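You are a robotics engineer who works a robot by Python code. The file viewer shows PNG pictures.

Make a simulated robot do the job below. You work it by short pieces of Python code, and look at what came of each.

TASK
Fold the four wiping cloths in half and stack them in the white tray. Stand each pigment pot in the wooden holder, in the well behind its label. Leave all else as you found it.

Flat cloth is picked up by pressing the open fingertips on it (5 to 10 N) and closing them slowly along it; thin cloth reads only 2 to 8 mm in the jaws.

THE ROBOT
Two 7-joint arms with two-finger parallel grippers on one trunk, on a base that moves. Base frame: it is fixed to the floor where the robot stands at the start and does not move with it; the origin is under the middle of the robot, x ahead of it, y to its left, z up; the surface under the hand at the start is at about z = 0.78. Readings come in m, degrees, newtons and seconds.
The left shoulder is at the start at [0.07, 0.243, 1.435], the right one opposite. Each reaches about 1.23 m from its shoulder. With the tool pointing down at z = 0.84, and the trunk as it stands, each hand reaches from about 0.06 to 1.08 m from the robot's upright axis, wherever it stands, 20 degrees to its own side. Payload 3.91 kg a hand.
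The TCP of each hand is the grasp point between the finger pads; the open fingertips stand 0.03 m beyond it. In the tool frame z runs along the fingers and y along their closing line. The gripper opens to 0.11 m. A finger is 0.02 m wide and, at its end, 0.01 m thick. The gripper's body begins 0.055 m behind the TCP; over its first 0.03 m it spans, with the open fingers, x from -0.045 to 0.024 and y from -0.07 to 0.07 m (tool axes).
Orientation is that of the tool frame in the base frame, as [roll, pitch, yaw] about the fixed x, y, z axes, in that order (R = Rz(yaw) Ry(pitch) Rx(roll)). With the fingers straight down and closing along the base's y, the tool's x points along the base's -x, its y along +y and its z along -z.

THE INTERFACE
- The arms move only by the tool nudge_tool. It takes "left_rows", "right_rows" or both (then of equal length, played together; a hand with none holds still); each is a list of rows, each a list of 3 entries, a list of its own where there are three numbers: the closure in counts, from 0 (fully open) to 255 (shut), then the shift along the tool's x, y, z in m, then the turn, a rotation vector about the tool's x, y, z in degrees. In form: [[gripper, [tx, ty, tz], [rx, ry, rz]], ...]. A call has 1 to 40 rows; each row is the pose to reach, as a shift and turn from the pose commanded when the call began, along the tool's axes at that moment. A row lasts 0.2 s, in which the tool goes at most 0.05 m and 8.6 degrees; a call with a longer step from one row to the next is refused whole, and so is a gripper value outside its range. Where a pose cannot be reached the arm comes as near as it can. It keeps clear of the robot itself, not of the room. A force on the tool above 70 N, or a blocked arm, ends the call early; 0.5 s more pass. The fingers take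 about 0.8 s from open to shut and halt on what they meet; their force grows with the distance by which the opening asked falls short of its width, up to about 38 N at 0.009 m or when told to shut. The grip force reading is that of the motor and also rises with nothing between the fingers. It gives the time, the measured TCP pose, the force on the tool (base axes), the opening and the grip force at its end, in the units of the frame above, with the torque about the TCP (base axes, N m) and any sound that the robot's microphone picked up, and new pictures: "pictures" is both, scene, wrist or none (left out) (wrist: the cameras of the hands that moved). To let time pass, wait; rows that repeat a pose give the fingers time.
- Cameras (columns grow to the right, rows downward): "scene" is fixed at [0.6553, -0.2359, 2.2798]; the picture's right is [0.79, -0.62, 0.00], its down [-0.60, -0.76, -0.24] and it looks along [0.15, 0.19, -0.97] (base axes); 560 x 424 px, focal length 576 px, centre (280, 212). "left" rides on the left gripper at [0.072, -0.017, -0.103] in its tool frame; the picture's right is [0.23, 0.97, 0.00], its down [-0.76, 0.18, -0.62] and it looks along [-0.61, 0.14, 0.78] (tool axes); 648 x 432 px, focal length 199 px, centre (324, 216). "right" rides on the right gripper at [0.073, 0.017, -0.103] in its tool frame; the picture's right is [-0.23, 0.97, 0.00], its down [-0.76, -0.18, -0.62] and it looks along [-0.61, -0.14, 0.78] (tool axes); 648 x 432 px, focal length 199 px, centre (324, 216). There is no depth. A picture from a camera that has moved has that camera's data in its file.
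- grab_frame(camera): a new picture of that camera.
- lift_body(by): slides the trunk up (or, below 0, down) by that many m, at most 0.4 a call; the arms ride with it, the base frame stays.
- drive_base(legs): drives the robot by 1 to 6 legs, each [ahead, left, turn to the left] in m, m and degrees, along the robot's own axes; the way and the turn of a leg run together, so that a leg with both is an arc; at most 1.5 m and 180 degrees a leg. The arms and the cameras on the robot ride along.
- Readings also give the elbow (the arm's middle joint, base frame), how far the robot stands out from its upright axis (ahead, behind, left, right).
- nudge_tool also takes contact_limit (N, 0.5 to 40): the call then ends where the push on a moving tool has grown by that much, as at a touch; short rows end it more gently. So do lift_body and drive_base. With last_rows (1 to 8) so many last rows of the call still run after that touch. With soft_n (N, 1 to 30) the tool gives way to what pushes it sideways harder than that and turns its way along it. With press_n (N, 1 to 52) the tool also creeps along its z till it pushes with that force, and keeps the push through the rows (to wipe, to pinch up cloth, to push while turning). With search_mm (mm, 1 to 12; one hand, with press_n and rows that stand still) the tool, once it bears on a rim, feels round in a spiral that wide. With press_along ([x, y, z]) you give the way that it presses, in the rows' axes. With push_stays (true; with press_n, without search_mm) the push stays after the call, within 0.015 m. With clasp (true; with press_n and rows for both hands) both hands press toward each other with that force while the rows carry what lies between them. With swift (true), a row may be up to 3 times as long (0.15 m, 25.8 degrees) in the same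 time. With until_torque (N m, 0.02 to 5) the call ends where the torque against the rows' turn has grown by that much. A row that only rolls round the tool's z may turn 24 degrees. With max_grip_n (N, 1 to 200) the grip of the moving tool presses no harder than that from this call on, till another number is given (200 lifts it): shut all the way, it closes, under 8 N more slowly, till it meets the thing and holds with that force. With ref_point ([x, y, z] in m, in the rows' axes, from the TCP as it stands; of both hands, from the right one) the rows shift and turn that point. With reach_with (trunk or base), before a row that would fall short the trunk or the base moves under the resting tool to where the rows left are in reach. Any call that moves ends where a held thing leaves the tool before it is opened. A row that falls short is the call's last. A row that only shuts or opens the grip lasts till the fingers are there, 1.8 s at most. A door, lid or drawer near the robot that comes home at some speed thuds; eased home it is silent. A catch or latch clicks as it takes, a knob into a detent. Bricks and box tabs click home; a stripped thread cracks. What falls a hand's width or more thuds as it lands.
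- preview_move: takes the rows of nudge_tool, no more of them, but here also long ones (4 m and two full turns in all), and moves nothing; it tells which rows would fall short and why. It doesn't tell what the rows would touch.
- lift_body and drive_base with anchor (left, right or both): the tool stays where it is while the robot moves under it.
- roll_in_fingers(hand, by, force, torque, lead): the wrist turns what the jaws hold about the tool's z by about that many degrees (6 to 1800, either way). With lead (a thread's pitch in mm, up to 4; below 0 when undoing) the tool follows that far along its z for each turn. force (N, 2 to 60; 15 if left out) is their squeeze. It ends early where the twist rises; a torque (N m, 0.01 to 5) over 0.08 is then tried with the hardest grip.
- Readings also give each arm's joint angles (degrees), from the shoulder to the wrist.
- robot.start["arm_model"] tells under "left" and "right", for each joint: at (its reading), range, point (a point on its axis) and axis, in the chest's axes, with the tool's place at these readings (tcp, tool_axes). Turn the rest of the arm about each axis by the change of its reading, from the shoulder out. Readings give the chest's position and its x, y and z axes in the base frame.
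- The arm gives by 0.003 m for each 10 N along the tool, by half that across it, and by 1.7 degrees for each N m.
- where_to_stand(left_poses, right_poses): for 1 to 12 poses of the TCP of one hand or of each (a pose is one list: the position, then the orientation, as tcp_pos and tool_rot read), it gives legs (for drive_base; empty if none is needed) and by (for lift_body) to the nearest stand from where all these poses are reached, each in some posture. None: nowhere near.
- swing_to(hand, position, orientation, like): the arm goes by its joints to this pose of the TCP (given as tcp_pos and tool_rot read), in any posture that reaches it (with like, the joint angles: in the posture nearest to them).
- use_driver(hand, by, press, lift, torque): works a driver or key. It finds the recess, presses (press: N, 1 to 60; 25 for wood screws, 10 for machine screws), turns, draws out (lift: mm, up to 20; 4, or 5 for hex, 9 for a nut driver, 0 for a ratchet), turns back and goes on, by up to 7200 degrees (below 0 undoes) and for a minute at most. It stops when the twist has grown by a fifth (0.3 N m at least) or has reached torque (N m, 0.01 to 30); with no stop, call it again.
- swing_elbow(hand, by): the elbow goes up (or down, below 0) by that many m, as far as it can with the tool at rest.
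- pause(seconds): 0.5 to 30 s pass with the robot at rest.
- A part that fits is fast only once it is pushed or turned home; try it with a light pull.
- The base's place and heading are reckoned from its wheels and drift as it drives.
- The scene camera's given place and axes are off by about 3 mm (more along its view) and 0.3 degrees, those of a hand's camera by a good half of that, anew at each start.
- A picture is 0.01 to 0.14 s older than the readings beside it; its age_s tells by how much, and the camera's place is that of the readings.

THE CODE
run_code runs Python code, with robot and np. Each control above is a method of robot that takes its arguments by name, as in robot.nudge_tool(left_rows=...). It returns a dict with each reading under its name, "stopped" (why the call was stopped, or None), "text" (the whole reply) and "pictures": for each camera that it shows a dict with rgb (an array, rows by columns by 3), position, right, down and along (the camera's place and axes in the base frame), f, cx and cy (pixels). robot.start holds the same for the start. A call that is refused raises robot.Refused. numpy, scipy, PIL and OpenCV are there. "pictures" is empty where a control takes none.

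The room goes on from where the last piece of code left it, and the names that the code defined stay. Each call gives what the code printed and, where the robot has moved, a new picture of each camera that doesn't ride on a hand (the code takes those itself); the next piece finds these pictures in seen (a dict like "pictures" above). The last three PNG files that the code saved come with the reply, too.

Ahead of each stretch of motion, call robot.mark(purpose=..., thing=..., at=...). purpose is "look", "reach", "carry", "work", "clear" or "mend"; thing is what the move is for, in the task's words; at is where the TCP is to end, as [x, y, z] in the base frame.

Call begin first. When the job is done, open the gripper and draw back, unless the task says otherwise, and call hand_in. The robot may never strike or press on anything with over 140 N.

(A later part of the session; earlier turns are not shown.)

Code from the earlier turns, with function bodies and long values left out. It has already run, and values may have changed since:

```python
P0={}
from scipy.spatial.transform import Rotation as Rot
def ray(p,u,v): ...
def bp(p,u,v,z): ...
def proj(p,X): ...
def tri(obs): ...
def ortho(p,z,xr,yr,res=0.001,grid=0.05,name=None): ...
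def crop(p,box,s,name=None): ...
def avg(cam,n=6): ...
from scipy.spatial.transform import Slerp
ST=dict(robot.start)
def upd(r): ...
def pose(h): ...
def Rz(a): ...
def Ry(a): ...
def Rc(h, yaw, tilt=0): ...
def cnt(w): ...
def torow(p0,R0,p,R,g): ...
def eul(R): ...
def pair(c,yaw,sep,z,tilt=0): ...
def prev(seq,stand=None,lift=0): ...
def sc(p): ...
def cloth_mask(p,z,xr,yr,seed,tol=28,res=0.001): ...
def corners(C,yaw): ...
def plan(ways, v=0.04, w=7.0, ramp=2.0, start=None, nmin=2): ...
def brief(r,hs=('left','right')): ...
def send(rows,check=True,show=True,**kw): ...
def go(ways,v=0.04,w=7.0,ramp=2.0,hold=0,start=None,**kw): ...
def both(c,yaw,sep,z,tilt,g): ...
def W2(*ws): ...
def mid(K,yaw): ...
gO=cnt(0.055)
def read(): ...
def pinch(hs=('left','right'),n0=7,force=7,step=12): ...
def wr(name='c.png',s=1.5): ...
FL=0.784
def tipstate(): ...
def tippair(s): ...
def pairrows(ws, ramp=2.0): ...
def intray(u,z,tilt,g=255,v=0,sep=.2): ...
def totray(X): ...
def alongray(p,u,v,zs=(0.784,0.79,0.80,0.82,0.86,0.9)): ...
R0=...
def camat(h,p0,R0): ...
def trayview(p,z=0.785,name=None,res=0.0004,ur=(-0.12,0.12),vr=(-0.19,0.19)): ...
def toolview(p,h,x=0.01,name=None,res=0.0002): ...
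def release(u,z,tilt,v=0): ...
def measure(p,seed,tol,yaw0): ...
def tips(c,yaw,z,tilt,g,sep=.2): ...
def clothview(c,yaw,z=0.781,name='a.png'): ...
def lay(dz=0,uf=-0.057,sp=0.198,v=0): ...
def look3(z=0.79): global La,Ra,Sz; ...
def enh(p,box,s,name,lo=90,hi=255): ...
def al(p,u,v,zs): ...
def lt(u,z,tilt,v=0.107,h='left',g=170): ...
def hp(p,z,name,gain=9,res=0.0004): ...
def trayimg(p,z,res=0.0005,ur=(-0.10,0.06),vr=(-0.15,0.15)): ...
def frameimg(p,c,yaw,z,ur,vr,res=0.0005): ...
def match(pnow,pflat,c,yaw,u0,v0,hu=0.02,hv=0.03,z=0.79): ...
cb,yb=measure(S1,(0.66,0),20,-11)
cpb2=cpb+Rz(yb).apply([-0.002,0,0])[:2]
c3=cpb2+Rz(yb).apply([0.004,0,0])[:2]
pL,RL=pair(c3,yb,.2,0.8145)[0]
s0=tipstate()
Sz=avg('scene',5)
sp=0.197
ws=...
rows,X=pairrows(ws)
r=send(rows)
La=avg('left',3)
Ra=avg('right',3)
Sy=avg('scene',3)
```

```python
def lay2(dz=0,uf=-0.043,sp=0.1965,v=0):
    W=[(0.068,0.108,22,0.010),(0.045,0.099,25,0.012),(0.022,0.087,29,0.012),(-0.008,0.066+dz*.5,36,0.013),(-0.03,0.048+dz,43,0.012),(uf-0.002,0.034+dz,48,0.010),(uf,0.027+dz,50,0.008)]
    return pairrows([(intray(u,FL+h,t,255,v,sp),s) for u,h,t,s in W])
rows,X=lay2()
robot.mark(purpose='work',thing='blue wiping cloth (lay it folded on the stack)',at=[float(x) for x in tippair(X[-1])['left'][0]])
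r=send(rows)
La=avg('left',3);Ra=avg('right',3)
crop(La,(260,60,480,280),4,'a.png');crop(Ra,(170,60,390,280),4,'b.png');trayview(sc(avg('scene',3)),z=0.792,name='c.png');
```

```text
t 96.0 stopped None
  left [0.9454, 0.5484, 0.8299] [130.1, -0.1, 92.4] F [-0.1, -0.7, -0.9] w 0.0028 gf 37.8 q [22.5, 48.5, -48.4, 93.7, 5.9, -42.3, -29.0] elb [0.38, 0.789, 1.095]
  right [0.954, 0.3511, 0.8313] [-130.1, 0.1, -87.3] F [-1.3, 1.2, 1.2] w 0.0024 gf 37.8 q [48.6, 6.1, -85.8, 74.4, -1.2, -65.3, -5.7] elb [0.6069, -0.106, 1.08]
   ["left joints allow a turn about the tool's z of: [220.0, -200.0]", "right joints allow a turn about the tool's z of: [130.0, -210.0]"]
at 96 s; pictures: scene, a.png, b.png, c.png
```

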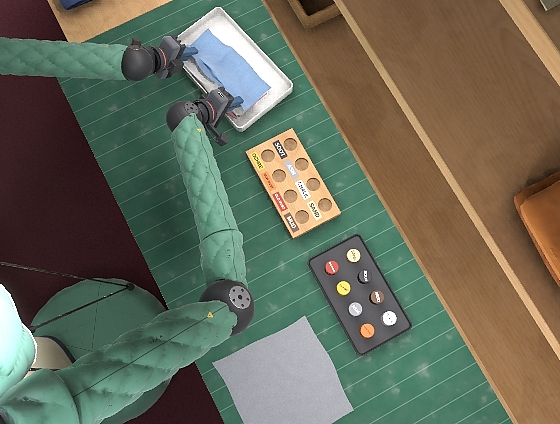

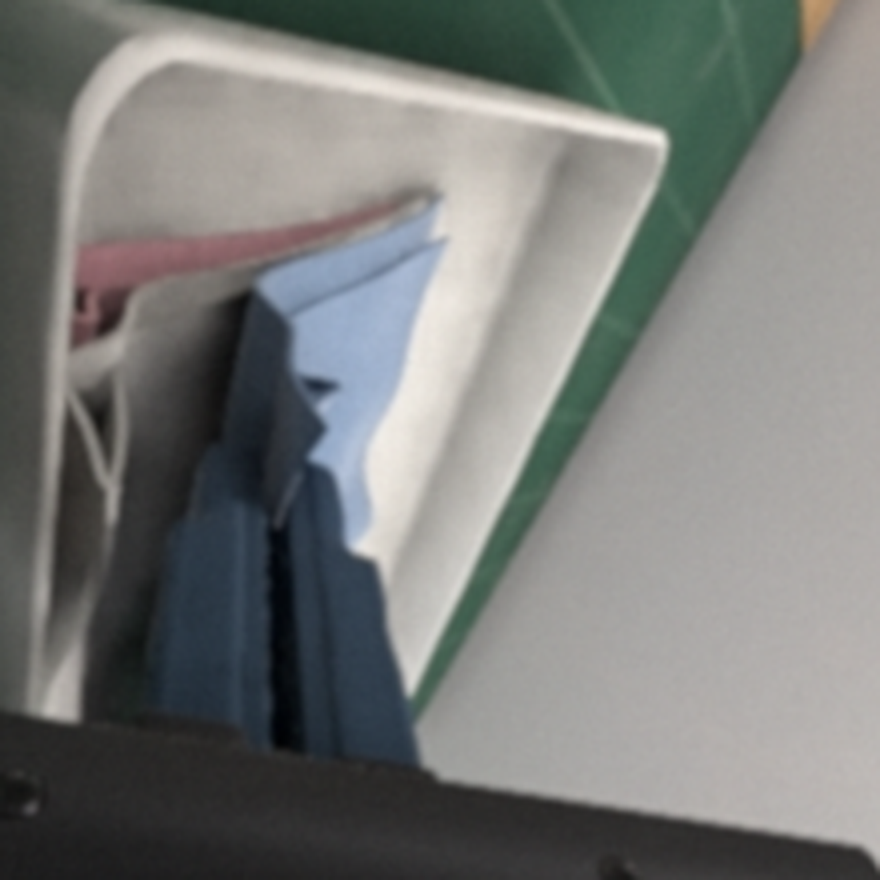

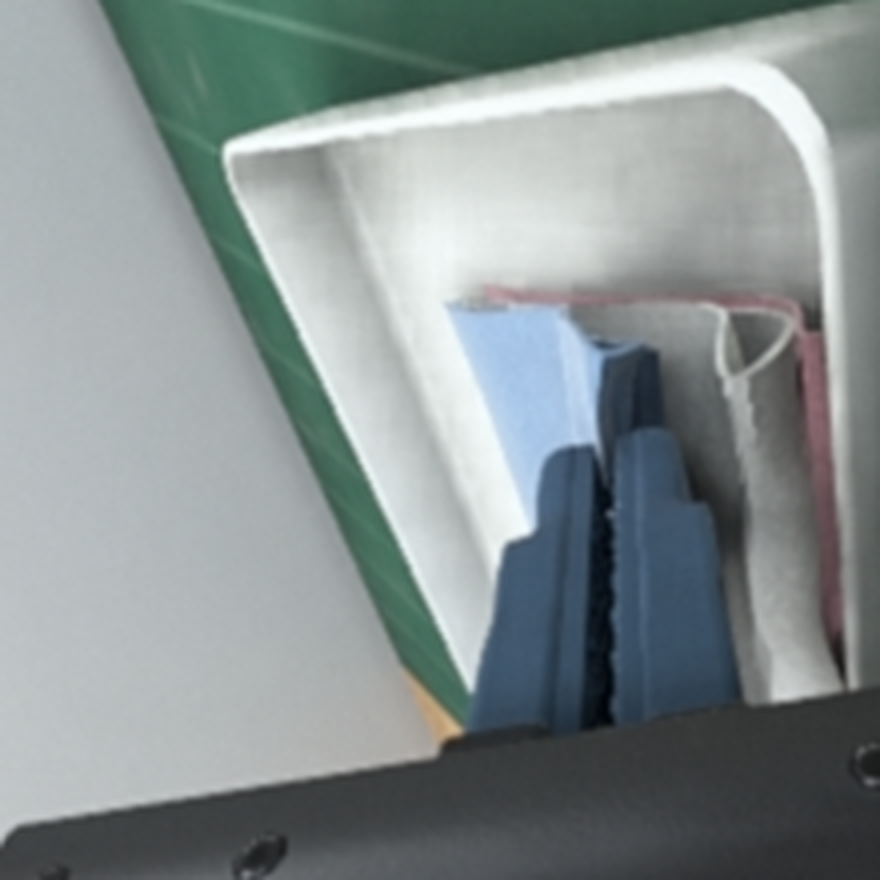

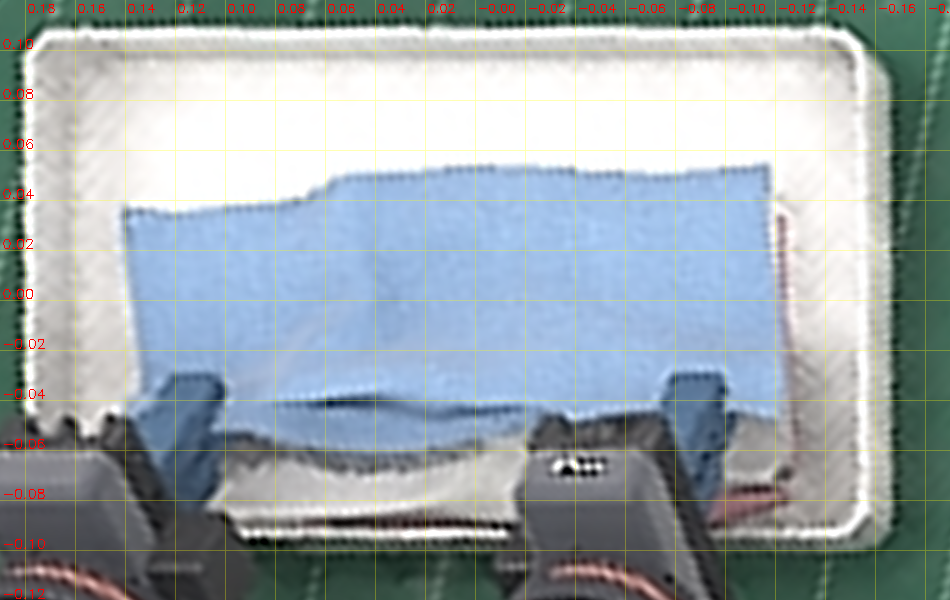

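```python
r=release(-0.044,FL+0.027,50)
look3(0.795)
```

```text
t 98.3 stopped None
  left [0.9083, 0.551, 0.91] [141.6, -0.1, 92.6] F [-0.2, 0.0, -0.8] w 0.0364 gf 0.1 q [27.4, 55.7, -50.2, 104.5, 25.1, -55.9, -35.9] elb [0.385, 0.834, 1.155]
  right [0.9176, 0.351, 0.9096] [-141.9, -0.2, -87.2] F [-1.0, 0.5, 0.8] w 0.0367 gf 0.0 q [51.7, 8.5, -82.1, 85.5, 14.9, -77.0, -13.8] elb [0.626, -0.129, 1.105]
   ["left joints allow a turn about the tool's z of: [190.0, -240.0]", "right joints allow a turn about the tool's z of: [140.0, -210.0]"]
at 98 s; pictures: scene, a.png, b.png, c.png
```

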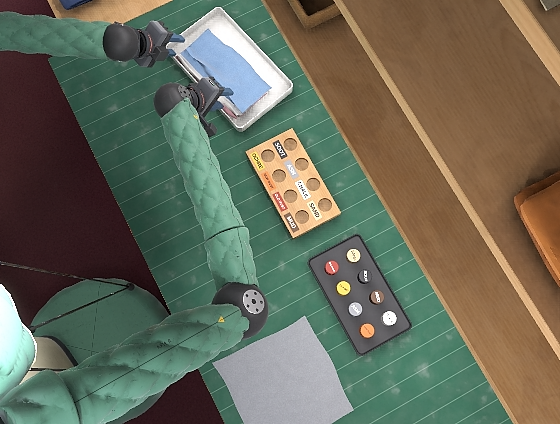

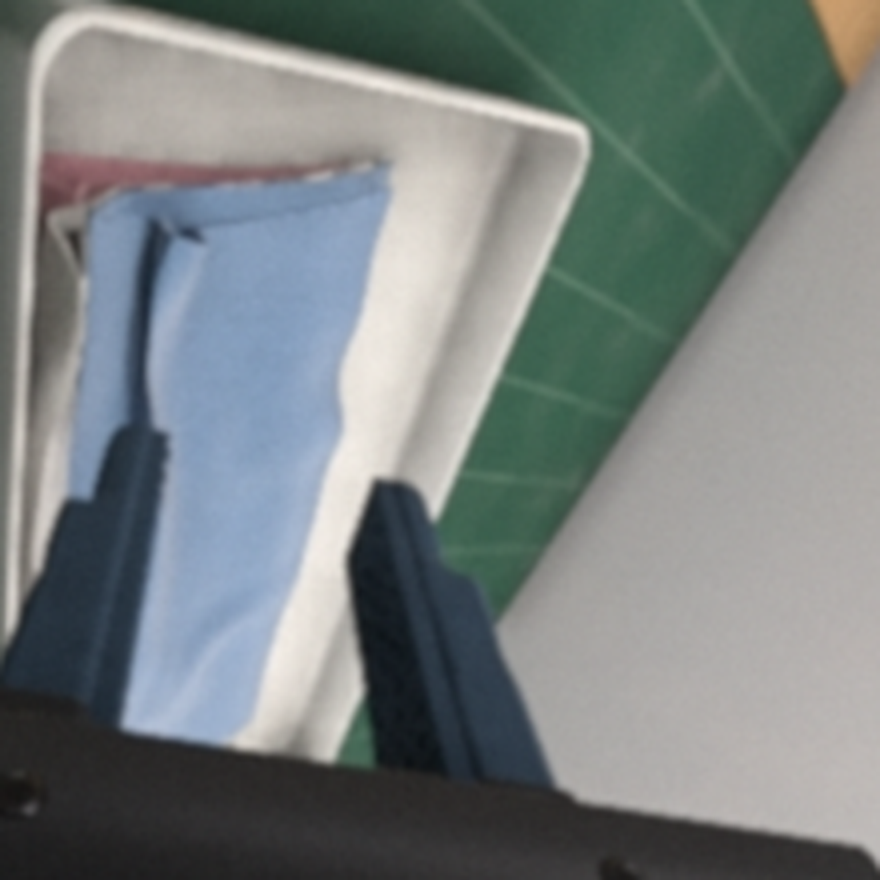

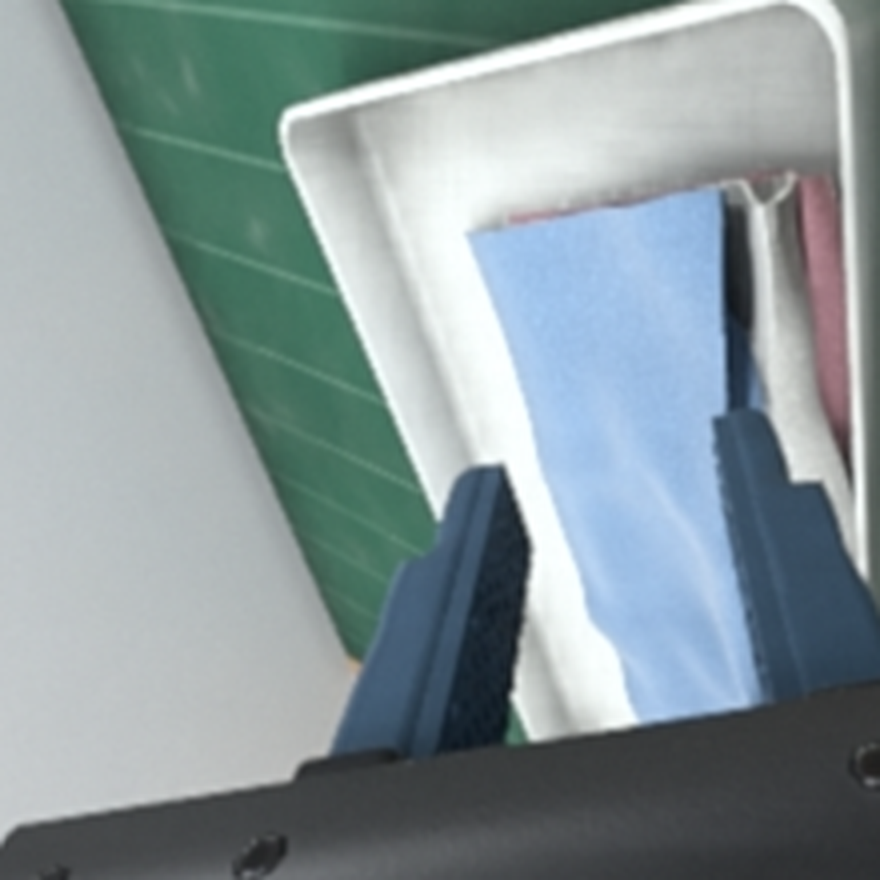

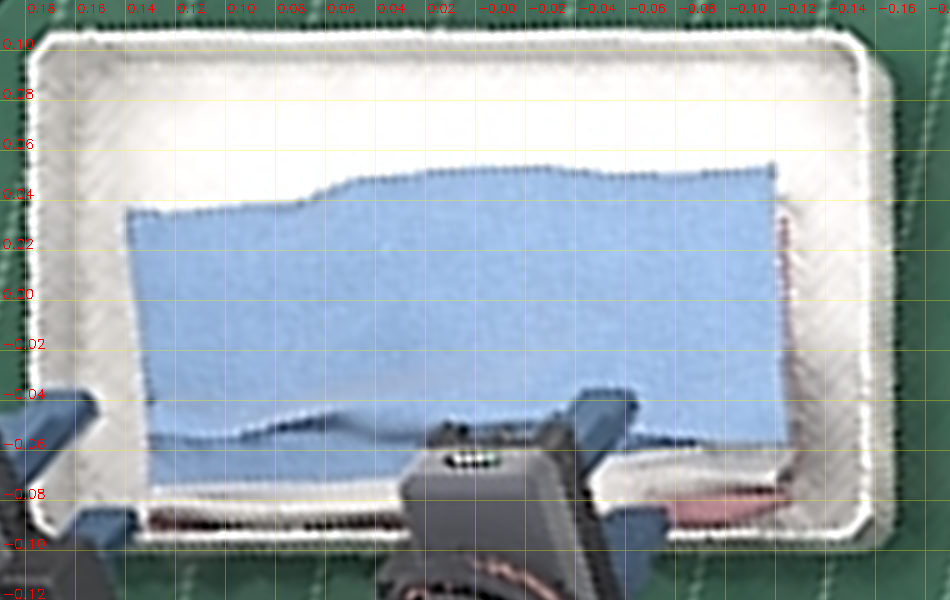

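```python
cg=np.array([0.6035,-0.3105]); yg=-10.9
cpg=mid(cg+[0,-0.001],yg)+Rz(yg).apply([-0.002,0,0])[:2]; gO2=cnt(0.047)
ws=[(tips(cpg+[0.12,0.30],yg+5,0.90,12,gO2),0.042),(tips(cpg+[0.005,0.015],yg,0.855,0,gO2),0.036),(tips(cpg,yg,0.82,0,gO2),0.02)]
rows,X=pairrows(ws); print(len(X))
full={h:rows[h]+[torow(*pose(h),*tippair(tips(cpg,yg,0.78,0,gO2))[h],gO2)] for h in rows}
print(robot.preview_move(left_rows=full['left'],right_rows=full['right'])['text'])
```

```text
25
every row is in reach
at 98 s; pictures: scene
```

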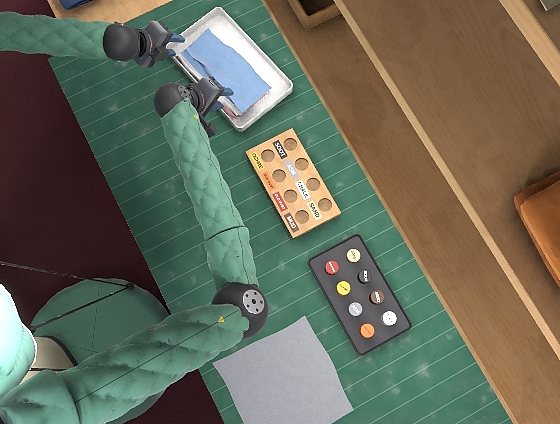

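```python
robot.mark(purpose='reach',thing='grey wiping cloth',at=[float(x) for x in tippair(tips(cpg,yg,0.782,0,gO))['left'][0]])
r=send(rows)
clothview(cpg,yg); Sz=avg('scene',8); S2=Sz; trayview(sc(Sz),z=0.795,name='c.png');
```

```text
t 102.1 stopped stopped in row 18 (right hand): the arm was blocked (forearm on something outside); the commanded pose is now the measured one
  left [0.6921, -0.0199, 0.9253] [172.6, 0.1, 82.5] F [-0.1, 0.1, -0.3] w 0.0462 gf 0.1 q [34.9, 9.2, -68.3, 104.6, 29.9, -104.0, -22.7] elb [0.528, 0.452, 1.001]
  right [0.6602, -0.2112, 0.9267] [-172.1, 0.0, -98.0] F [-0.2, 0.7, -0.2] w 0.0465 gf 0.1 q [38.2, 70.6, -72.2, 125.0, 50.1, -70.6, -24.2] elb [0.332, -0.58, 1.274]
   ["left joints allow a turn about the tool's z of: [190.0, -100.0]", "right joints allow a turn about the tool's z of: [280.0, -150.0]", 'the right forearm leant on something, up to 60 N', 'hardest press of base, trunk or arm so far: 45 N', 'stops so far: 1', 'stopped in row 18 (right hand): the arm was blocked (forearm on something outside); the commanded pose is now the measured one']
at 102 s; hardest press of base, trunk or arm so far: 45 N; pictures: scene, a.png, c.png
```

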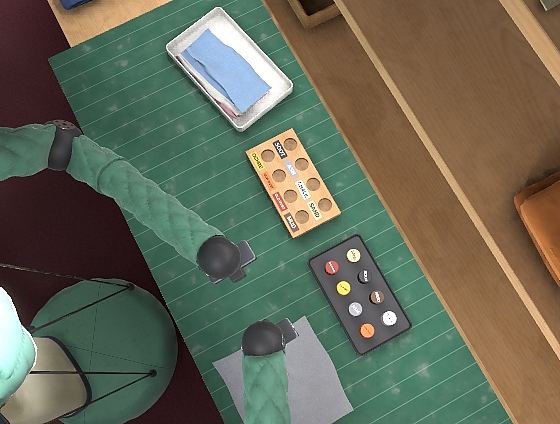

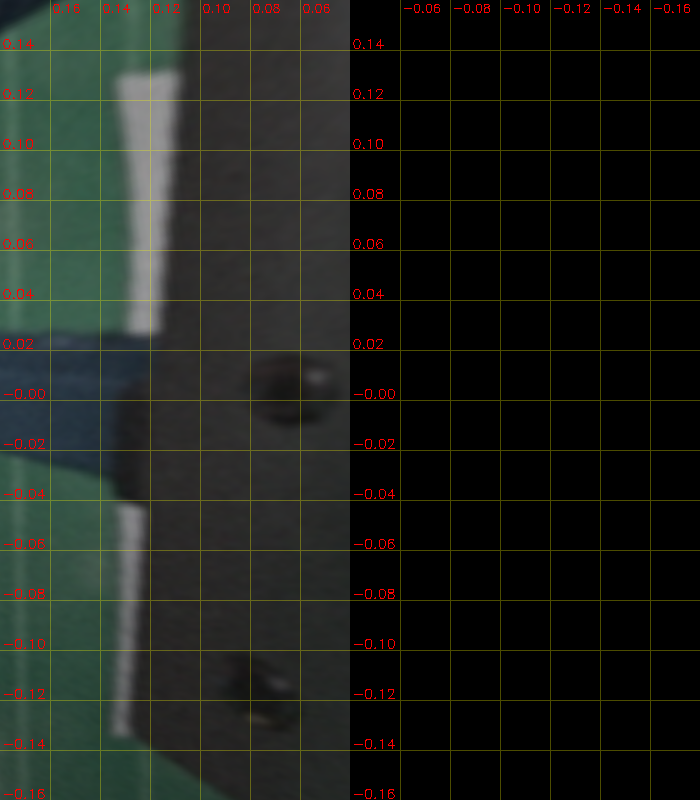

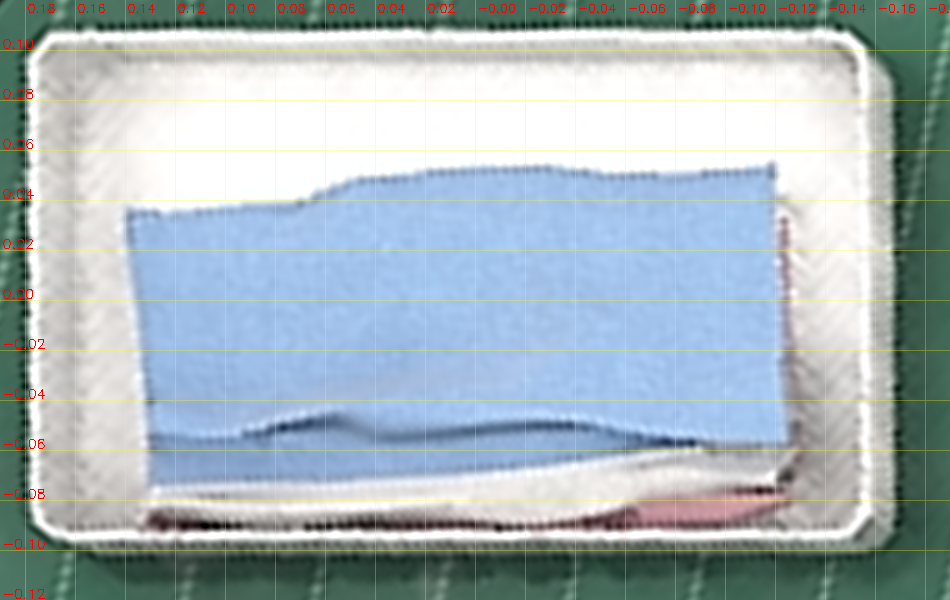

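```python
print(r['text'])
La,Ra=wr()
ortho(R0,0.78,(0.3,1.3),(-1.0,-0.2),name='a.png') if isinstance(R0,dict) else print(type(R0))
ortho(Ra,0.78,(0.2,1.3),(-1.0,0.2),name='b.png');
```

```text
t: 102.1
left_tcp_pos: [0.6921, -0.0199, 0.9253]
left_tool_rot: [172.6, 0.1, 82.5]
left_ft_force: [-0.1, 0.1, -0.3]
left_torque: [0.01, -0.02, 0.01]
left_width: 0.0462
left_grip_force: 0.1
left_joint angles: [34.9, 9.2, -68.3, 104.6, 29.9, -104.0, -22.7]
left_elbow: [0.528, 0.452, 1.001]
right_tcp_pos: [0.6602, -0.2112, 0.9267]
right_tool_rot: [-172.1, 0.0, -98.0]
right_ft_force: [-0.2, 0.7, -0.2]
right_torque: [-0.07, -0.03, -0.02]
right_width: 0.0465
right_grip_force: 0.1
right_joint angles: [38.2, 70.6, -72.2, 125.0, 50.1, -70.6, -24.2]
right_elbow: [0.332, -0.58, 1.274]
left joints allow a turn about the tool's z of: [190.0, -100.0]
right joints allow a turn about the tool's z of: [280.0, -150.0]
the right forearm leant on something, up to 60 N
trunk travel left (down, up): [-0.88, 0.06]
robot x, y, heading: [0.1318, 0.1621, -1.2]
stands out: [0.61, 0.27, 0.37, 0.83]
chest position: [0.1423, 0.1631, 1.4344]
chest axes: [[0.9999, -0.0158, -0.0065], [0.0158, 0.9999, 0.0003], [0.0065, -0.0004, 1.0]]
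hardest press of base, trunk or arm so far: 45 N
stops so far: 1
stopped in row 18 (right hand): the arm was blocked (forearm on something outside); the commanded pose is now the measured one
<class 'scipy.spatial.transform._rotation.Rotation'>
at 102 s; hardest press of base, trunk or arm so far: 45 N; pictures: c.png, b.png
```

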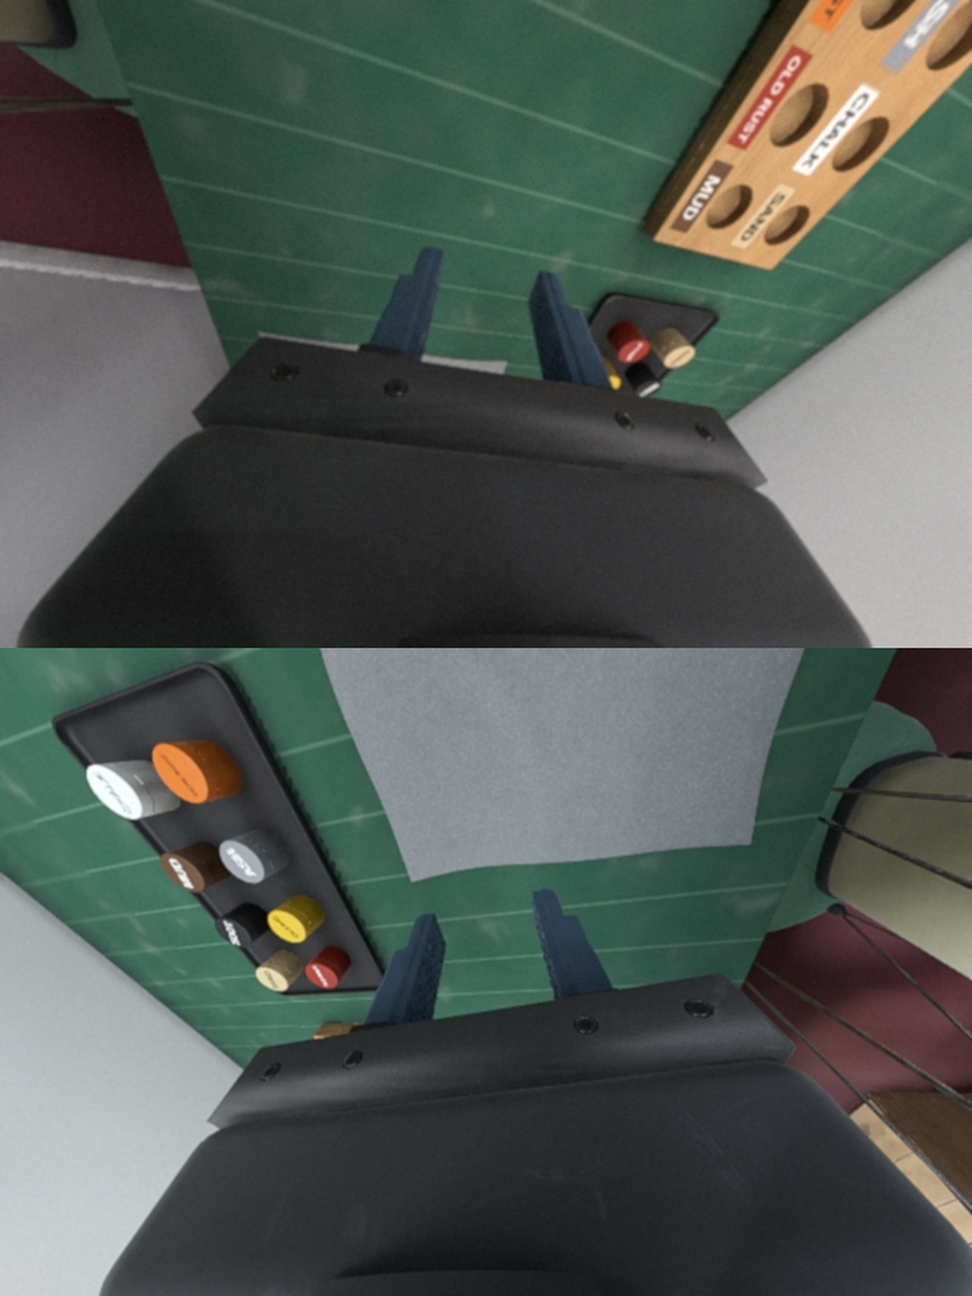

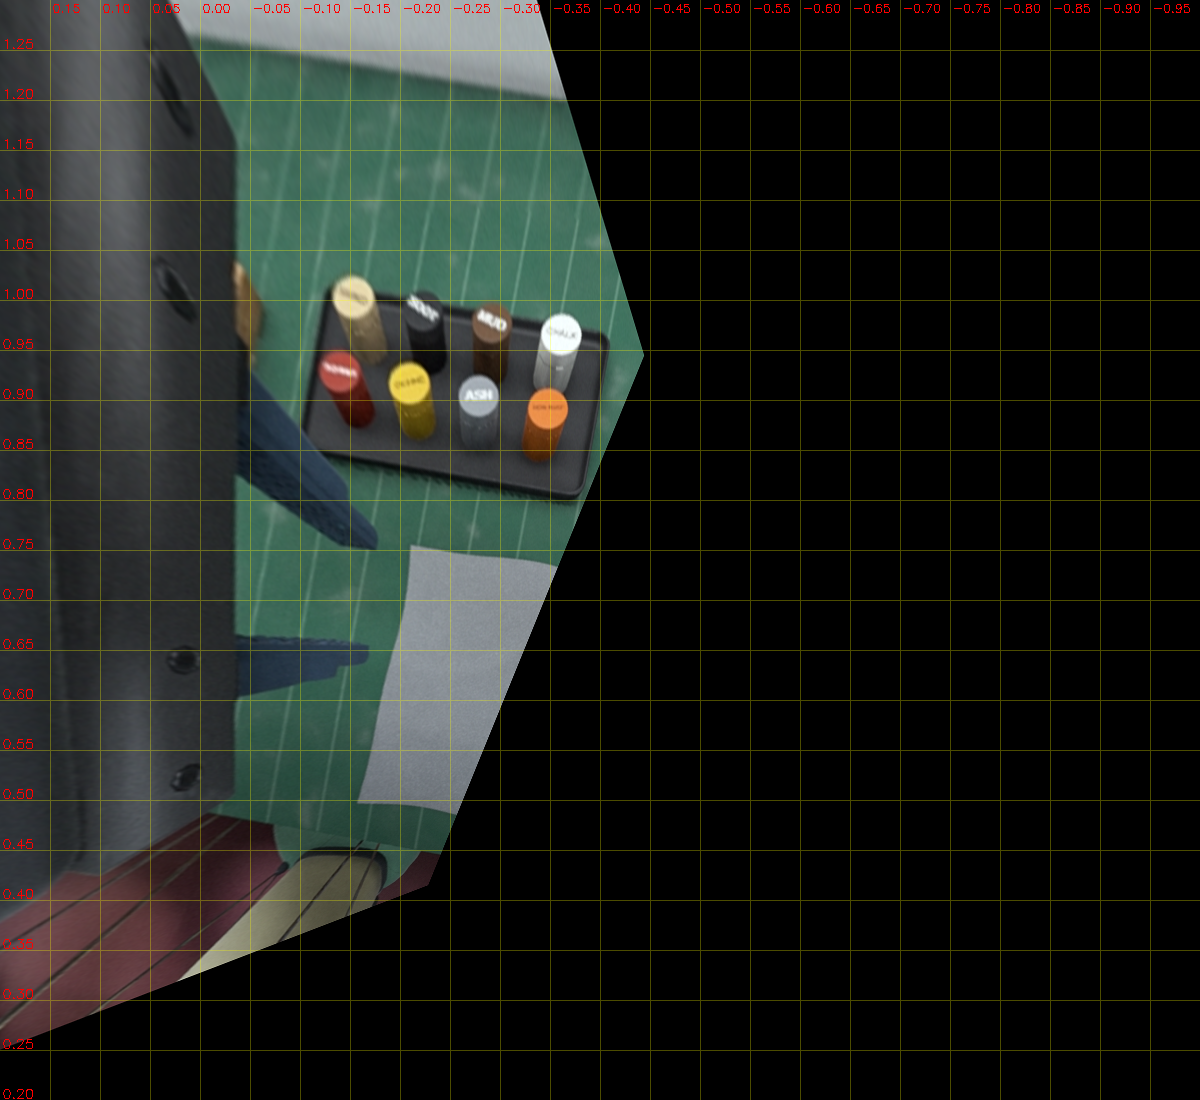

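```python
def nm_(X): return np.array([X[0]*0.9845-X[1]*0.1754, X[0]*0.1754+X[1]*0.9845, X[2]])
for u,v in((5,243),(190,268)): print('skirting foot',nm_(bp(La,u/1.5,v/1.5,0.0)))
for u,v in((300,10),(400,250),(470,420)): print('table end',nm_(bp(P0['right'],u/2,v/2,0.78)))
AM=robot.start['arm_model']
def fk(h,q,chest=None):
    M=AM[h]; cp_=np.array(ST['chest position']); A=np.array(ST['chest axes']).T
    R=np.eye(3); t=np.zeros(3); pts=[];axs=[]
    for i in range(7):
        p=np.array(M['point'][i]); a=np.array(M['axis'][i]); pts.append(R@p+t); axs.append(R@a)
        Ri=Rot.from_rotvec(a*np.radians(q[i]-M['at'][i])).as_matrix()
        t=R@(p-Ri@p)+t; R=R@Ri
    tcp=R@np.array(M['tcp'])+t; Rt=R@np.array(M['tool_axes']).T
    return A@tcp+cp_, Rot.from_matrix(A@Rt), (A@np.array(pts).T).T+cp_, (A@np.array(axs).T).T
for h in('left','right'):
    p,R,pts,axs=fk(h,ST[h+'_joint angles']); print(h,p,eul(R),pts[3],ST[h+'_elbow'])
def jac(h,q):
    p,R,pts,axs=fk(h,q); return p,R,np.vstack([np.cross(axs,p-pts).T,axs.T]),pts
def track(h,q,poses,Wt=np.ones(7),n=10):
    q=np.array(q,float); out=[]
    for P,Rt in poses:
        p0,R0q,_,_=jac(h,q); sl=Slerp([0,1],Rot.concatenate([R0q,Rt]))
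        for k in range(1,n+1):
            for it in range(2):
                p,R,J,pts=jac(h,q); e=np.r_[p0+(P-p0)*k/n-p,(sl(k/n)*R.inv()).as_rotvec()]
                Wi=np.diag(1/Wt); q+=np.degrees(Wi@J.T@np.linalg.solve(J@Wi@J.T+1e-8*np.eye(6),e))
        out.append((q.copy(),fk(h,q)[2][3]))
    return out
q0=[51.7,8.5,-82.1,85.5,14.9,-77.0,-13.8]
print(track('right',q0,[tippair(x)['right'] for x in X[:17]],n=3)[-1], ST['right_joint angles'])
q0=[27.4,55.7,-50.2,104.5,25.1,-55.9,-35.9]
print(track('left',q0,[tippair(x)['left'] for x in X[:17]],n=3)[-1], ST['left_joint angles'], X[16])
def swing_scan(h,q,sgn,steps=40):
    q=np.array(q,float); P,Rt,_,_=fk(h,q); out=[]; prevn=None
    for i in range(steps):
        p,R,J,pts=jac(h,q); nv=np.linalg.svd(J)[2][-1]
        if prevn is None:
            if (fk(h,q+nv)[2][3][2]-pts[3][2])*sgn<0: nv=-nv
        elif nv@prevn<0: nv=-nv
        prevn=nv; q=q+3*nv; q=track(h,q,[(P,Rt)],n=1)[0][0]; out.append((q.copy(),fk(h,q)[2][3]))
    return out
tgt=[tippair(tips(cpg,yg,z,0,0))['right'] for z in(0.85,0.78)]
for q,e in swing_scan('right',ST['right_joint angles'],-1)[::4]:
    o=track('right',q,tgt)[-1]; print(q.round(0),e.round(3),'m',nm_(e)[1].round(3),'-> at grey',o[0].round(0),o[1].round(3),nm_(o[1])[:2].round(3))
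```

```text
skirting foot [-0.5312 -0.5782  0.    ]
skirting foot [-0.0689 -0.5698  0.    ]
table end [ 0.6642 -0.5656  0.78  ]
table end [ 0.7882 -0.5652  0.78  ]
table end [ 0.9463 -0.5655  0.78  ]
left [ 0.6837 -0.0186  0.9307] [172.14942668858586, 0.08580305155214972, 82.48347220912378] [0.5252 0.4532 1.0013] [0.528, 0.452, 1.001]
right [ 0.6525 -0.2106  0.9328] [-171.58987110122987, -0.06660703245239695, -98.03130672835069] [ 0.3291 -0.5792  1.2759] [0.332, -0.58, 1.274]
(array([ 38.5156,  74.0088, -73.3875, 122.0339,  55.0673, -67.1441, -29.0896]), array([ 0.3106, -0.5906,  1.2995])) [38.2, 70.6, -72.2, 125.0, 50.1, -70.6, -24.2]
(array([  34.8119,    4.895 ,  -68.8552,   99.9252,   30.5238, -104.2442,  -23.3808]), array([0.525 , 0.4125, 0.9986])) [34.9, 9.2, -68.3, 104.6, 29.9, -104.0, -22.7] [  0.6646  -0.1587   0.8908  -8.5984   5.334    0.2    146.    ]
[ 36.  70. -70. 125.  50. -71. -25.] [ 0.326 -0.579  1.271] m -0.512 -> at grey [ 28.  80. -75. 108.  62. -51. -44.] [ 0.258 -0.606  1.327] [ 0.36  -0.551]
[ 29.  69. -61. 125.  49. -73. -27.] [ 0.311 -0.575  1.25 ] m -0.511 -> at grey [ 20.  79. -65. 108.  62. -53. -45.] [ 0.248 -0.605  1.317] [ 0.35  -0.552]
[ 22.  67. -53. 125.  48. -76. -29.] [ 0.296 -0.569  1.226] m -0.508 -> at grey [ 12.  79. -56. 108.  61. -54. -46.] [ 0.237 -0.603  1.306] [ 0.339 -0.552]
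[ 15.  65. -44. 125.  47. -79. -32.] [ 0.279 -0.559  1.199] m -0.502 -> at grey [  3.  77. -45. 108.  60. -57. -47.] [ 0.222 -0.6    1.29 ] [ 0.324 -0.552]
[  8.  62. -36. 125.  46. -82. -35.] [ 0.26  -0.545  1.167] m -0.491 -> at grey [ -6.  74. -34. 108.  59. -60. -50.] [ 0.202 -0.594  1.268] [ 0.304 -0.549]
[  3.  57. -28. 125.  44. -86. -39.] [ 0.239 -0.525  1.131] m -0.475 -> at grey [-14.  69. -22. 108.  57. -65. -53.] [ 0.173 -0.58   1.231] [ 0.272 -0.541]
[ -1.  52. -21. 125.  41. -91. -44.] [ 0.218 -0.496  1.091] m -0.451 -> at grey [-19.  62. -10. 108.  53. -72. -58.] [ 0.137 -0.551  1.176] [ 0.231 -0.519]
[ -4.  46. -15. 125.  38. -95. -49.] [ 0.199 -0.46   1.05 ] m -0.418 -> at grey [-21.  53.  -2. 108.  49. -79. -64.] [ 0.108 -0.51   1.119] [ 0.196 -0.483]
[ -6.  39.  -9. 125.  34. -99. -55.] [ 0.184 -0.416  1.011] m -0.377 -> at grey [-21.  45.   4. 108.  44. -85. -70.] [ 0.091 -0.464  1.069] [ 0.171 -0.441]
[  -7.   32.   -5.  125.   29. -103.  -61.] [ 0.173 -0.366  0.976] m -0.33 -> at grey [-20.  38.   9. 108.  39. -90. -76.] [ 0.085 -0.416  1.026] [ 0.157 -0.395]
at 102 s; hardest press of base, trunk or arm so far: 45 N; pictures: none, as the robot has not moved
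```

```python
seq=[tips(cpg+[0.005,0.015],yg,0.855,0,0),tips(cpg,yg,0.78,0,0),tips(cpg,yg,0.87,0,0),tips(cpg+[0.02,0.04],yg,0.94,4,0),tips((0.70,0.0),-7,0.95,8,0),tips((0.80,0.28),-3,0.95,10,0),intray(-0.07,0.952,14),intray(0.087,0.9,20),intray(-0.043,0.811,50)]
sc_=swing_scan('right',ST['right_joint angles'],-1,46)
for k in(34,38,42):
    q,e=sc_[k]; print('swing to',q.round(0),e.round(3))
    for qq,ee in track('right',q,[tippair(s)['right'] for s in seq]): print('   ',qq.round(0),ee.round(3),nm_(ee)[:2].round(3))
print('left')
for qq,ee in track('left',ST['left_joint angles'],[tippair(s)['left'] for s in seq]): print('   ',qq.round(0),ee.round(3))
```

```text
swing to [  -7.   36.   -7.  125.   32. -101.  -58.] [ 0.178 -0.391  0.993]
    [-20.  44.  10. 115.  44. -95. -70.] [ 0.093 -0.455  1.06 ] [ 0.171 -0.432]
    [-20.  42.   7. 108.  41. -88. -73.] [ 0.087 -0.44   1.046] [ 0.163 -0.418]
    [-21.  45.  12. 115.  46. -95. -70.] [ 0.087 -0.463  1.069] [ 0.167 -0.441]
    [ -18.   45.   13.  123.   47. -100.  -65.] [ 0.107 -0.466  1.067] [ 0.187 -0.44 ]
    [   5.   31.  -19.  127.   29. -111.  -50.] [ 0.272 -0.347  0.971] [ 0.329 -0.294]
    [  23.    8.  -40.  108.   16. -112.  -44.] [ 0.437 -0.138  0.953] [ 0.454 -0.06 ]
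    [ 39.  -7. -44.  76.  14. -98. -48.] [0.556 0.006 1.039] [0.546 0.103]
    [ 52. -14. -42.  42.  13. -74. -54.] [0.624 0.067 1.137] [0.603 0.176]
    [ 30.  -2. -55.  71. -18. -60. -30.] [ 0.485 -0.035  0.979] [0.484 0.05 ]
swing to [  -7.   29.   -2.  125.   27. -105.  -65.] [ 0.17  -0.339  0.961]
    [ -18.   36.   14.  115.   39. -100.  -76.] [ 0.093 -0.405  1.015] [ 0.162 -0.382]
    [-19.  35.  12. 108.  36. -93. -79.] [ 0.085 -0.392  1.007] [ 0.152 -0.371]
    [ -19.   37.   16.  115.   41. -101.  -76.] [ 0.089 -0.413  1.023] [ 0.16  -0.391]
    [ -16.   37.   16.  123.   41. -106.  -71.] [ 0.111 -0.414  1.018] [ 0.182 -0.388]
    [   3.   25.  -15.  127.   24. -114.  -56.] [ 0.258 -0.299  0.944] [ 0.307 -0.249]
    [  21.    5.  -36.  108.   11. -114.  -49.] [ 0.415 -0.105  0.94 ] [ 0.427 -0.031]
    [ 37.  -9. -40.  76.   9. -99. -52.] [0.539 0.028 1.029] [0.525 0.122]
    [ 51. -15. -38.  42.   9. -74. -56.] [0.616 0.078 1.131] [0.593 0.185]
    [ 27.  -4. -51.  71. -21. -59. -34.] [ 0.465 -0.018  0.969] [0.461 0.064]
swing to [  -7.   22.    2.  125.   22. -108.  -71.] [ 0.167 -0.285  0.935]
    [ -16.   30.   18.  115.   34. -105.  -82.] [ 0.101 -0.354  0.979] [ 0.161 -0.331]
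    [-17.  28.  16. 108.  31. -97. -85.] [ 0.09  -0.343  0.974] [ 0.149 -0.322]
    [ -16.   31.   20.  116.   35. -106.  -83.] [ 0.098 -0.363  0.985] [ 0.16  -0.341]
    [ -13.   30.   19.  123.   35. -111.  -78.] [ 0.123 -0.361  0.979] [ 0.184 -0.334]
    [   2.   19.  -10.  127.   18. -116.  -63.] [ 0.248 -0.246  0.922] [ 0.287 -0.199]
    [  18.    1.  -31.  108.    5. -114.  -55.] [ 0.393 -0.068  0.93 ] [0.398 0.002]
    [ 34. -12. -35.  76.   3. -99. -56.] [0.52  0.053 1.022] [0.503 0.144]
    [ 49. -17. -32.  42.   4. -75. -58.] [0.608 0.091 1.126] [0.582 0.196]
    [ 25.  -6. -45.  71. -24. -58. -38.] [0.444 0.003 0.961] [0.437 0.081]
left
    [  34.   -9.  -73.   84.   31. -102.  -23.] [0.508 0.279 1.005]
    [ 32. -11. -75.  75.  29. -94. -24.] [0.49  0.265 0.997]
    [  35.  -11.  -73.   83.   31. -103.  -22.] [0.509 0.264 1.011]
    [  37.   -7.  -71.   93.   31. -108.  -21.] [0.534 0.297 1.02 ]
    [  35.   20.  -62.  114.   35. -107.  -26.] [0.52  0.553 1.02 ]
    [ 32.  44. -49. 115.  46. -93. -41.] [0.446 0.761 1.104]
    [ 36.  49. -43.  96.  50. -83. -54.] [0.452 0.794 1.148]
    [ 45.  36. -45.  70.  45. -71. -66.] [0.545 0.701 1.134]
    [ 18.  44. -39.  91.   8. -42. -39.] [0.361 0.761 1.057]
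at 102 s; hardest press of base, trunk or arm so far: 45 N; pictures: none, as the robot has not moved
```

```python
robot.mark(purpose='mend',thing='right elbow away from the side wall, to reach the grey wiping cloth',at=ST['right_tcp_pos'])
r=upd(robot.swing_elbow(hand='right',by=-0.31)); brief(r); print(nm_(ST['right_elbow']))
```

```text
t 102.7 stopped stopped (right hand): the arm was blocked (forearm on something outside); the commanded pose is now the measured one
  left [0.6922, -0.0217, 0.9249] [172.6, 0.0, 82.6] F [-0.1, -0.3, -1.0] w 0.0462 gf 0.1 q [34.9, 9.2, -68.3, 104.6, 29.9, -103.9, -22.7] elb [0.527, 0.453, 1.001]
  right [0.6627, -0.2155, 0.922] [-172.3, 0.2, -97.9] F [-0.1, 0.2, 0.3] w 0.0465 gf 0.1 q [38.1, 70.5, -72.3, 124.4, 50.3, -70.1, -24.6] elb [0.333, -0.58, 1.274]
   ['right hand out of reach, approached as far as the arm can: row 1', 'the right forearm leant on something, up to 35 N', 'hardest press of base, trunk or arm so far: 45 N', 'stops so far: 2', 'stopped (right hand): the arm was blocked (forearm on something outside); the commanded pose is now the measured one']
[ 0.4296 -0.5126  1.274 ]
at 103 s; hardest press of base, trunk or arm so far: 45 N; pictures: scene
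```

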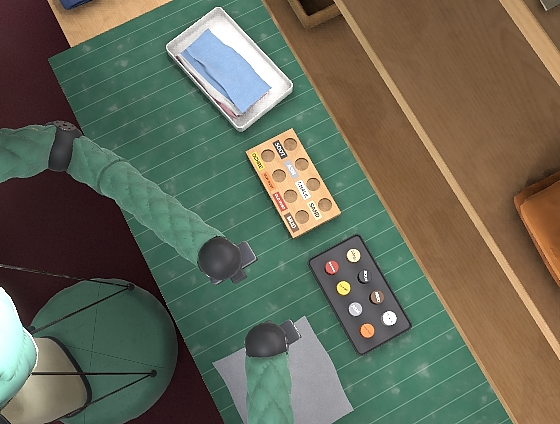

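```python
s0=tipstate(); print(s0)
back=[tips(s0[:2]+np.array([0.25,1])*d,s0[3]+d*12,s0[2]-0.1*d,s0[4],gO2) for d in(0.01,0.03,0.06,0.10,0.13)]
o=track('right',ST['right_joint angles'],[tippair(s)['right'] for s in back])
for qq,ee in o: print(qq.round(0),ee.round(3),nm_(ee)[1].round(4))
for q,e in swing_scan('right',o[3][0],-1,40)[::4]:
    oo=track('right',q,[tippair(s)['right'] for s in seq[:4]]); print(q.round(0),e.round(3),nm_(e)[1].round(3),'worst m on way',min(nm_(x[1])[1] for x in oo).round(3),oo[1][0].round(0))
```

```text
[  0.6814  -0.1191   0.8937  -8.6098   7.5477   0.196  146.    ]
[ 39.  69. -72. 123.  51. -71. -24.] [ 0.341 -0.575  1.263] -0.5063
[ 39.  67. -72. 123.  50. -73. -23.] [ 0.354 -0.566  1.249] -0.495
[ 40.  63. -73. 122.  49. -75. -22.] [ 0.374 -0.551  1.229] -0.4765
[ 40.  59. -73. 121.  48. -78. -20.] [ 0.401 -0.528  1.204] -0.449
[ 41.  55. -74. 120.  47. -80. -19.] [ 0.421 -0.508  1.186] -0.4266
[ 39.  58. -71. 121.  48. -79. -21.] [ 0.396 -0.526  1.197] -0.448 worst m on way -0.572 [ 28.  80. -74. 108.  62. -51. -43.]
[ 32.  57. -63. 121.  46. -82. -24.] [ 0.376 -0.518  1.168] -0.444 worst m on way -0.572 [ 19.  79. -64. 108.  61. -53. -44.]
[ 25.  54. -54. 121.  44. -85. -27.] [ 0.355 -0.506  1.136] -0.436 worst m on way -0.573 [ 10.  78. -53. 108.  61. -55. -46.]
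[ 19.  51. -46. 121.  42. -89. -31.] [ 0.332 -0.489  1.103] -0.423 worst m on way -0.573 [ -0.  76. -41. 108.  60. -58. -48.]
[ 13.  47. -39. 121.  39. -92. -35.] [ 0.309 -0.465  1.069] -0.404 worst m on way -0.574 [-10.  72. -27. 108.  58. -62. -51.]
[  9.  43. -32. 121.  36. -96. -40.] [ 0.286 -0.435  1.033] -0.378 worst m on way -0.564 [-18.  64. -13. 108.  54. -70. -56.]
[   5.   37.  -25.  121.   32. -100.  -46.] [ 0.265 -0.397  0.999] -0.345 worst m on way -0.521 [-21.  54.  -3. 108.  49. -78. -63.]
[   2.   31.  -19.  121.   27. -103.  -52.] [ 0.246 -0.353  0.968] -0.305 worst m on way -0.468 [-21.  45.   4. 108.  44. -85. -70.]
[  -0.   25.  -14.  121.   22. -106.  -58.] [ 0.23  -0.304  0.942] -0.259 worst m on way -0.414 [-20.  37.  10. 108.  38. -91. -77.]
[  -1.   19.  -10.  121.   17. -108.  -65.] [ 0.219 -0.252  0.921] -0.209 worst m on way -0.36 [-18.  30.  15. 108.  33. -95. -83.]
at 103 s; hardest press of base, trunk or arm so far: 45 N; pictures: none, as the robot has not moved
```

```python
d=0.055
rows,X=pairrows([(tips(s0[:2]+np.array([0.25,1])*d,s0[3]+d*12,s0[2]-0.1*d,s0[4],gO2),0.015)])
robot.mark(purpose='mend',thing='right forearm off the side wall',at=[float(x) for x in tippair(X[-1])['right'][0]])
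r=send(rows); print(nm_(ST['right_elbow']))
for q,e in swing_scan('right',ST['right_joint angles'],-1,44)[::4]:
    oo=track('right',q,[tippair(s)['right'] for s in seq[:4]]); print(q.round(0),e.round(3),nm_(e)[1].round(3),'worst m on way',min(nm_(x[1])[1] for x in oo).round(3),oo[1][0].round(0))
```

```text
t 104.9 stopped None
  left [0.7054, 0.0364, 0.9179] [172.7, 0.0, 82.1] F [-0.1, -0.3, -0.5] w 0.0462 gf 0.1 q [34.3, 15.0, -66.7, 107.8, 31.5, -102.3, -25.3] elb [0.52, 0.508, 1.005]
  right [0.6775, -0.1605, 0.9177] [-172.7, -0.2, -97.9] F [0.0, 0.0, -0.1] w 0.0465 gf 0.0 q [39.0, 64.1, -72.3, 123.9, 48.6, -75.6, -21.2] elb [0.371, -0.5529, 1.234]
   ["left joints allow a turn about the tool's z of: [190.0, -130.0]", "right joints allow a turn about the tool's z of: [270.0, -160.0]", 'the right forearm leant on something, up to 9 N', 'hardest press of base, trunk or arm so far: 45 N', 'stops so far: 2']
[ 0.4622 -0.4793  1.234 ]
[ 37.  64. -70. 124.  48. -76. -22.] [ 0.364 -0.555  1.227] -0.482 worst m on way -0.573 [ 28.  80. -74. 108.  62. -51. -43.]
[ 30.  62. -62. 124.  47. -79. -24.] [ 0.346 -0.548  1.201] -0.479 worst m on way -0.573 [ 19.  80. -64. 108.  61. -53. -44.]
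[ 23.  60. -53. 124.  46. -82. -27.] [ 0.327 -0.539  1.172] -0.473 worst m on way -0.573 [ 10.  79. -54. 108.  61. -55. -45.]
[ 17.  57. -45. 124.  44. -86. -31.] [ 0.307 -0.525  1.141] -0.463 worst m on way -0.573 [  1.  77. -43. 108.  60. -57. -47.]
[ 11.  54. -37. 124.  42. -89. -35.] [ 0.285 -0.505  1.106] -0.447 worst m on way -0.574 [ -9.  73. -30. 108.  58. -61. -50.]
[  6.  49. -30. 124.  39. -93. -39.] [ 0.263 -0.478  1.07 ] -0.424 worst m on way -0.571 [-17.  67. -16. 108.  55. -68. -55.]
[  2.  43. -23. 124.  36. -97. -45.] [ 0.242 -0.443  1.032] -0.394 worst m on way -0.536 [-21.  57.  -5. 108.  51. -76. -61.]
[  -1.   37.  -17.  124.   32. -101.  -50.] [ 0.223 -0.401  0.997] -0.356 worst m on way -0.487 [-21.  48.   2. 108.  46. -83. -68.]
[  -3.   31.  -12.  124.   27. -104.  -57.] [ 0.208 -0.354  0.965] -0.312 worst m on way -0.435 [-20.  40.   8. 108.  40. -89. -74.]
[  -4.   24.   -7.  124.   22. -107.  -63.] [ 0.197 -0.302  0.939] -0.262 worst m on way -0.384 [-19.  33.  13. 108.  35. -94. -80.]
[  -5.   18.   -3.  124.   17. -110.  -70.] [ 0.191 -0.247  0.918] -0.209 worst m on way -0.331 [-17.  27.  17. 108.  30. -98. -86.]
at 105 s; hardest press of base, trunk or arm so far: 45 N; pictures: scene
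```

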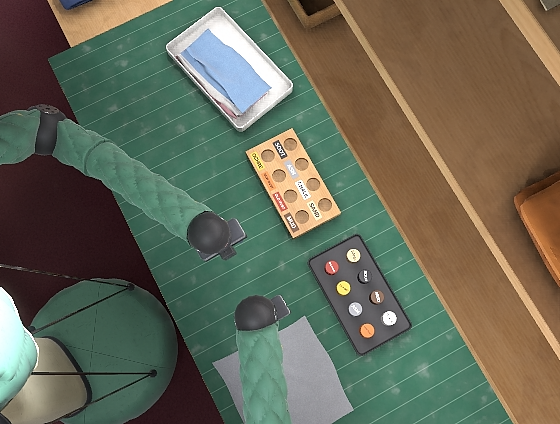

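```python
robot.mark(purpose='mend',thing='right elbow down and in, clear of the side wall',at=ST['right_tcp_pos'])
r=upd(robot.swing_elbow(hand='right',by=-0.295)); brief(r); print(nm_(ST['right_elbow']))
for qq,ee in track('right',ST['right_joint angles'],[tippair(s)['right'] for s in seq]): print('   ',qq.round(0),ee.round(3),nm_(ee)[:2].round(3))
```

```text
t 108.2 stopped None
  left [0.7054, 0.0367, 0.9174] [172.7, 0.0, 82.1] F [-0.1, -0.4, -0.4] w 0.0462 gf 0.1 q [34.4, 14.8, -66.8, 107.4, 31.5, -102.3, -25.3] elb [0.52, 0.506, 1.005]
  right [0.6765, -0.1606, 0.918] [-172.4, -0.1, -97.9] F [0.1, -0.1, 0.1] w 0.0465 gf 0.2 q [-4.3, 23.4, -6.3, 123.8, 21.2, -107.2, -64.8] elb [0.196, -0.291, 0.936]
   ['hardest press of base, trunk or arm so far: 45 N', 'stops so far: 2']
[ 0.244  -0.2521  0.936 ]
    [ -17.   34.   15.  115.   37. -102.  -78.] [ 0.095 -0.386  1.   ] [ 0.161 -0.364]
    [-18.  32.  14. 108.  34. -94. -81.] [ 0.086 -0.374  0.994] [ 0.15  -0.353]
    [ -18.   35.   17.  116.   39. -103.  -79.] [ 0.091 -0.395  1.007] [ 0.159 -0.373]
    [ -15.   35.   17.  123.   39. -108.  -74.] [ 0.115 -0.395  1.002] [ 0.183 -0.368]
    [   3.   22.  -13.  127.   22. -115.  -59.] [ 0.254 -0.279  0.935] [ 0.299 -0.23 ]
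    [  19.    3.  -34.  108.    8. -114.  -51.] [ 0.406 -0.092  0.936] [ 0.416 -0.019]
    [ 36. -11. -38.  76.   6. -99. -53.] [0.532 0.037 1.026] [0.517 0.13 ]
    [ 50. -16. -36.  42.   7. -74. -57.] [0.613 0.083 1.13 ] [0.589 0.189]
    [ 26.  -5. -49.  71. -22. -59. -36.] [ 0.458 -0.011  0.966] [0.452 0.07 ]
at 108 s; hardest press of base, trunk or arm so far: 45 N; pictures: scene
```

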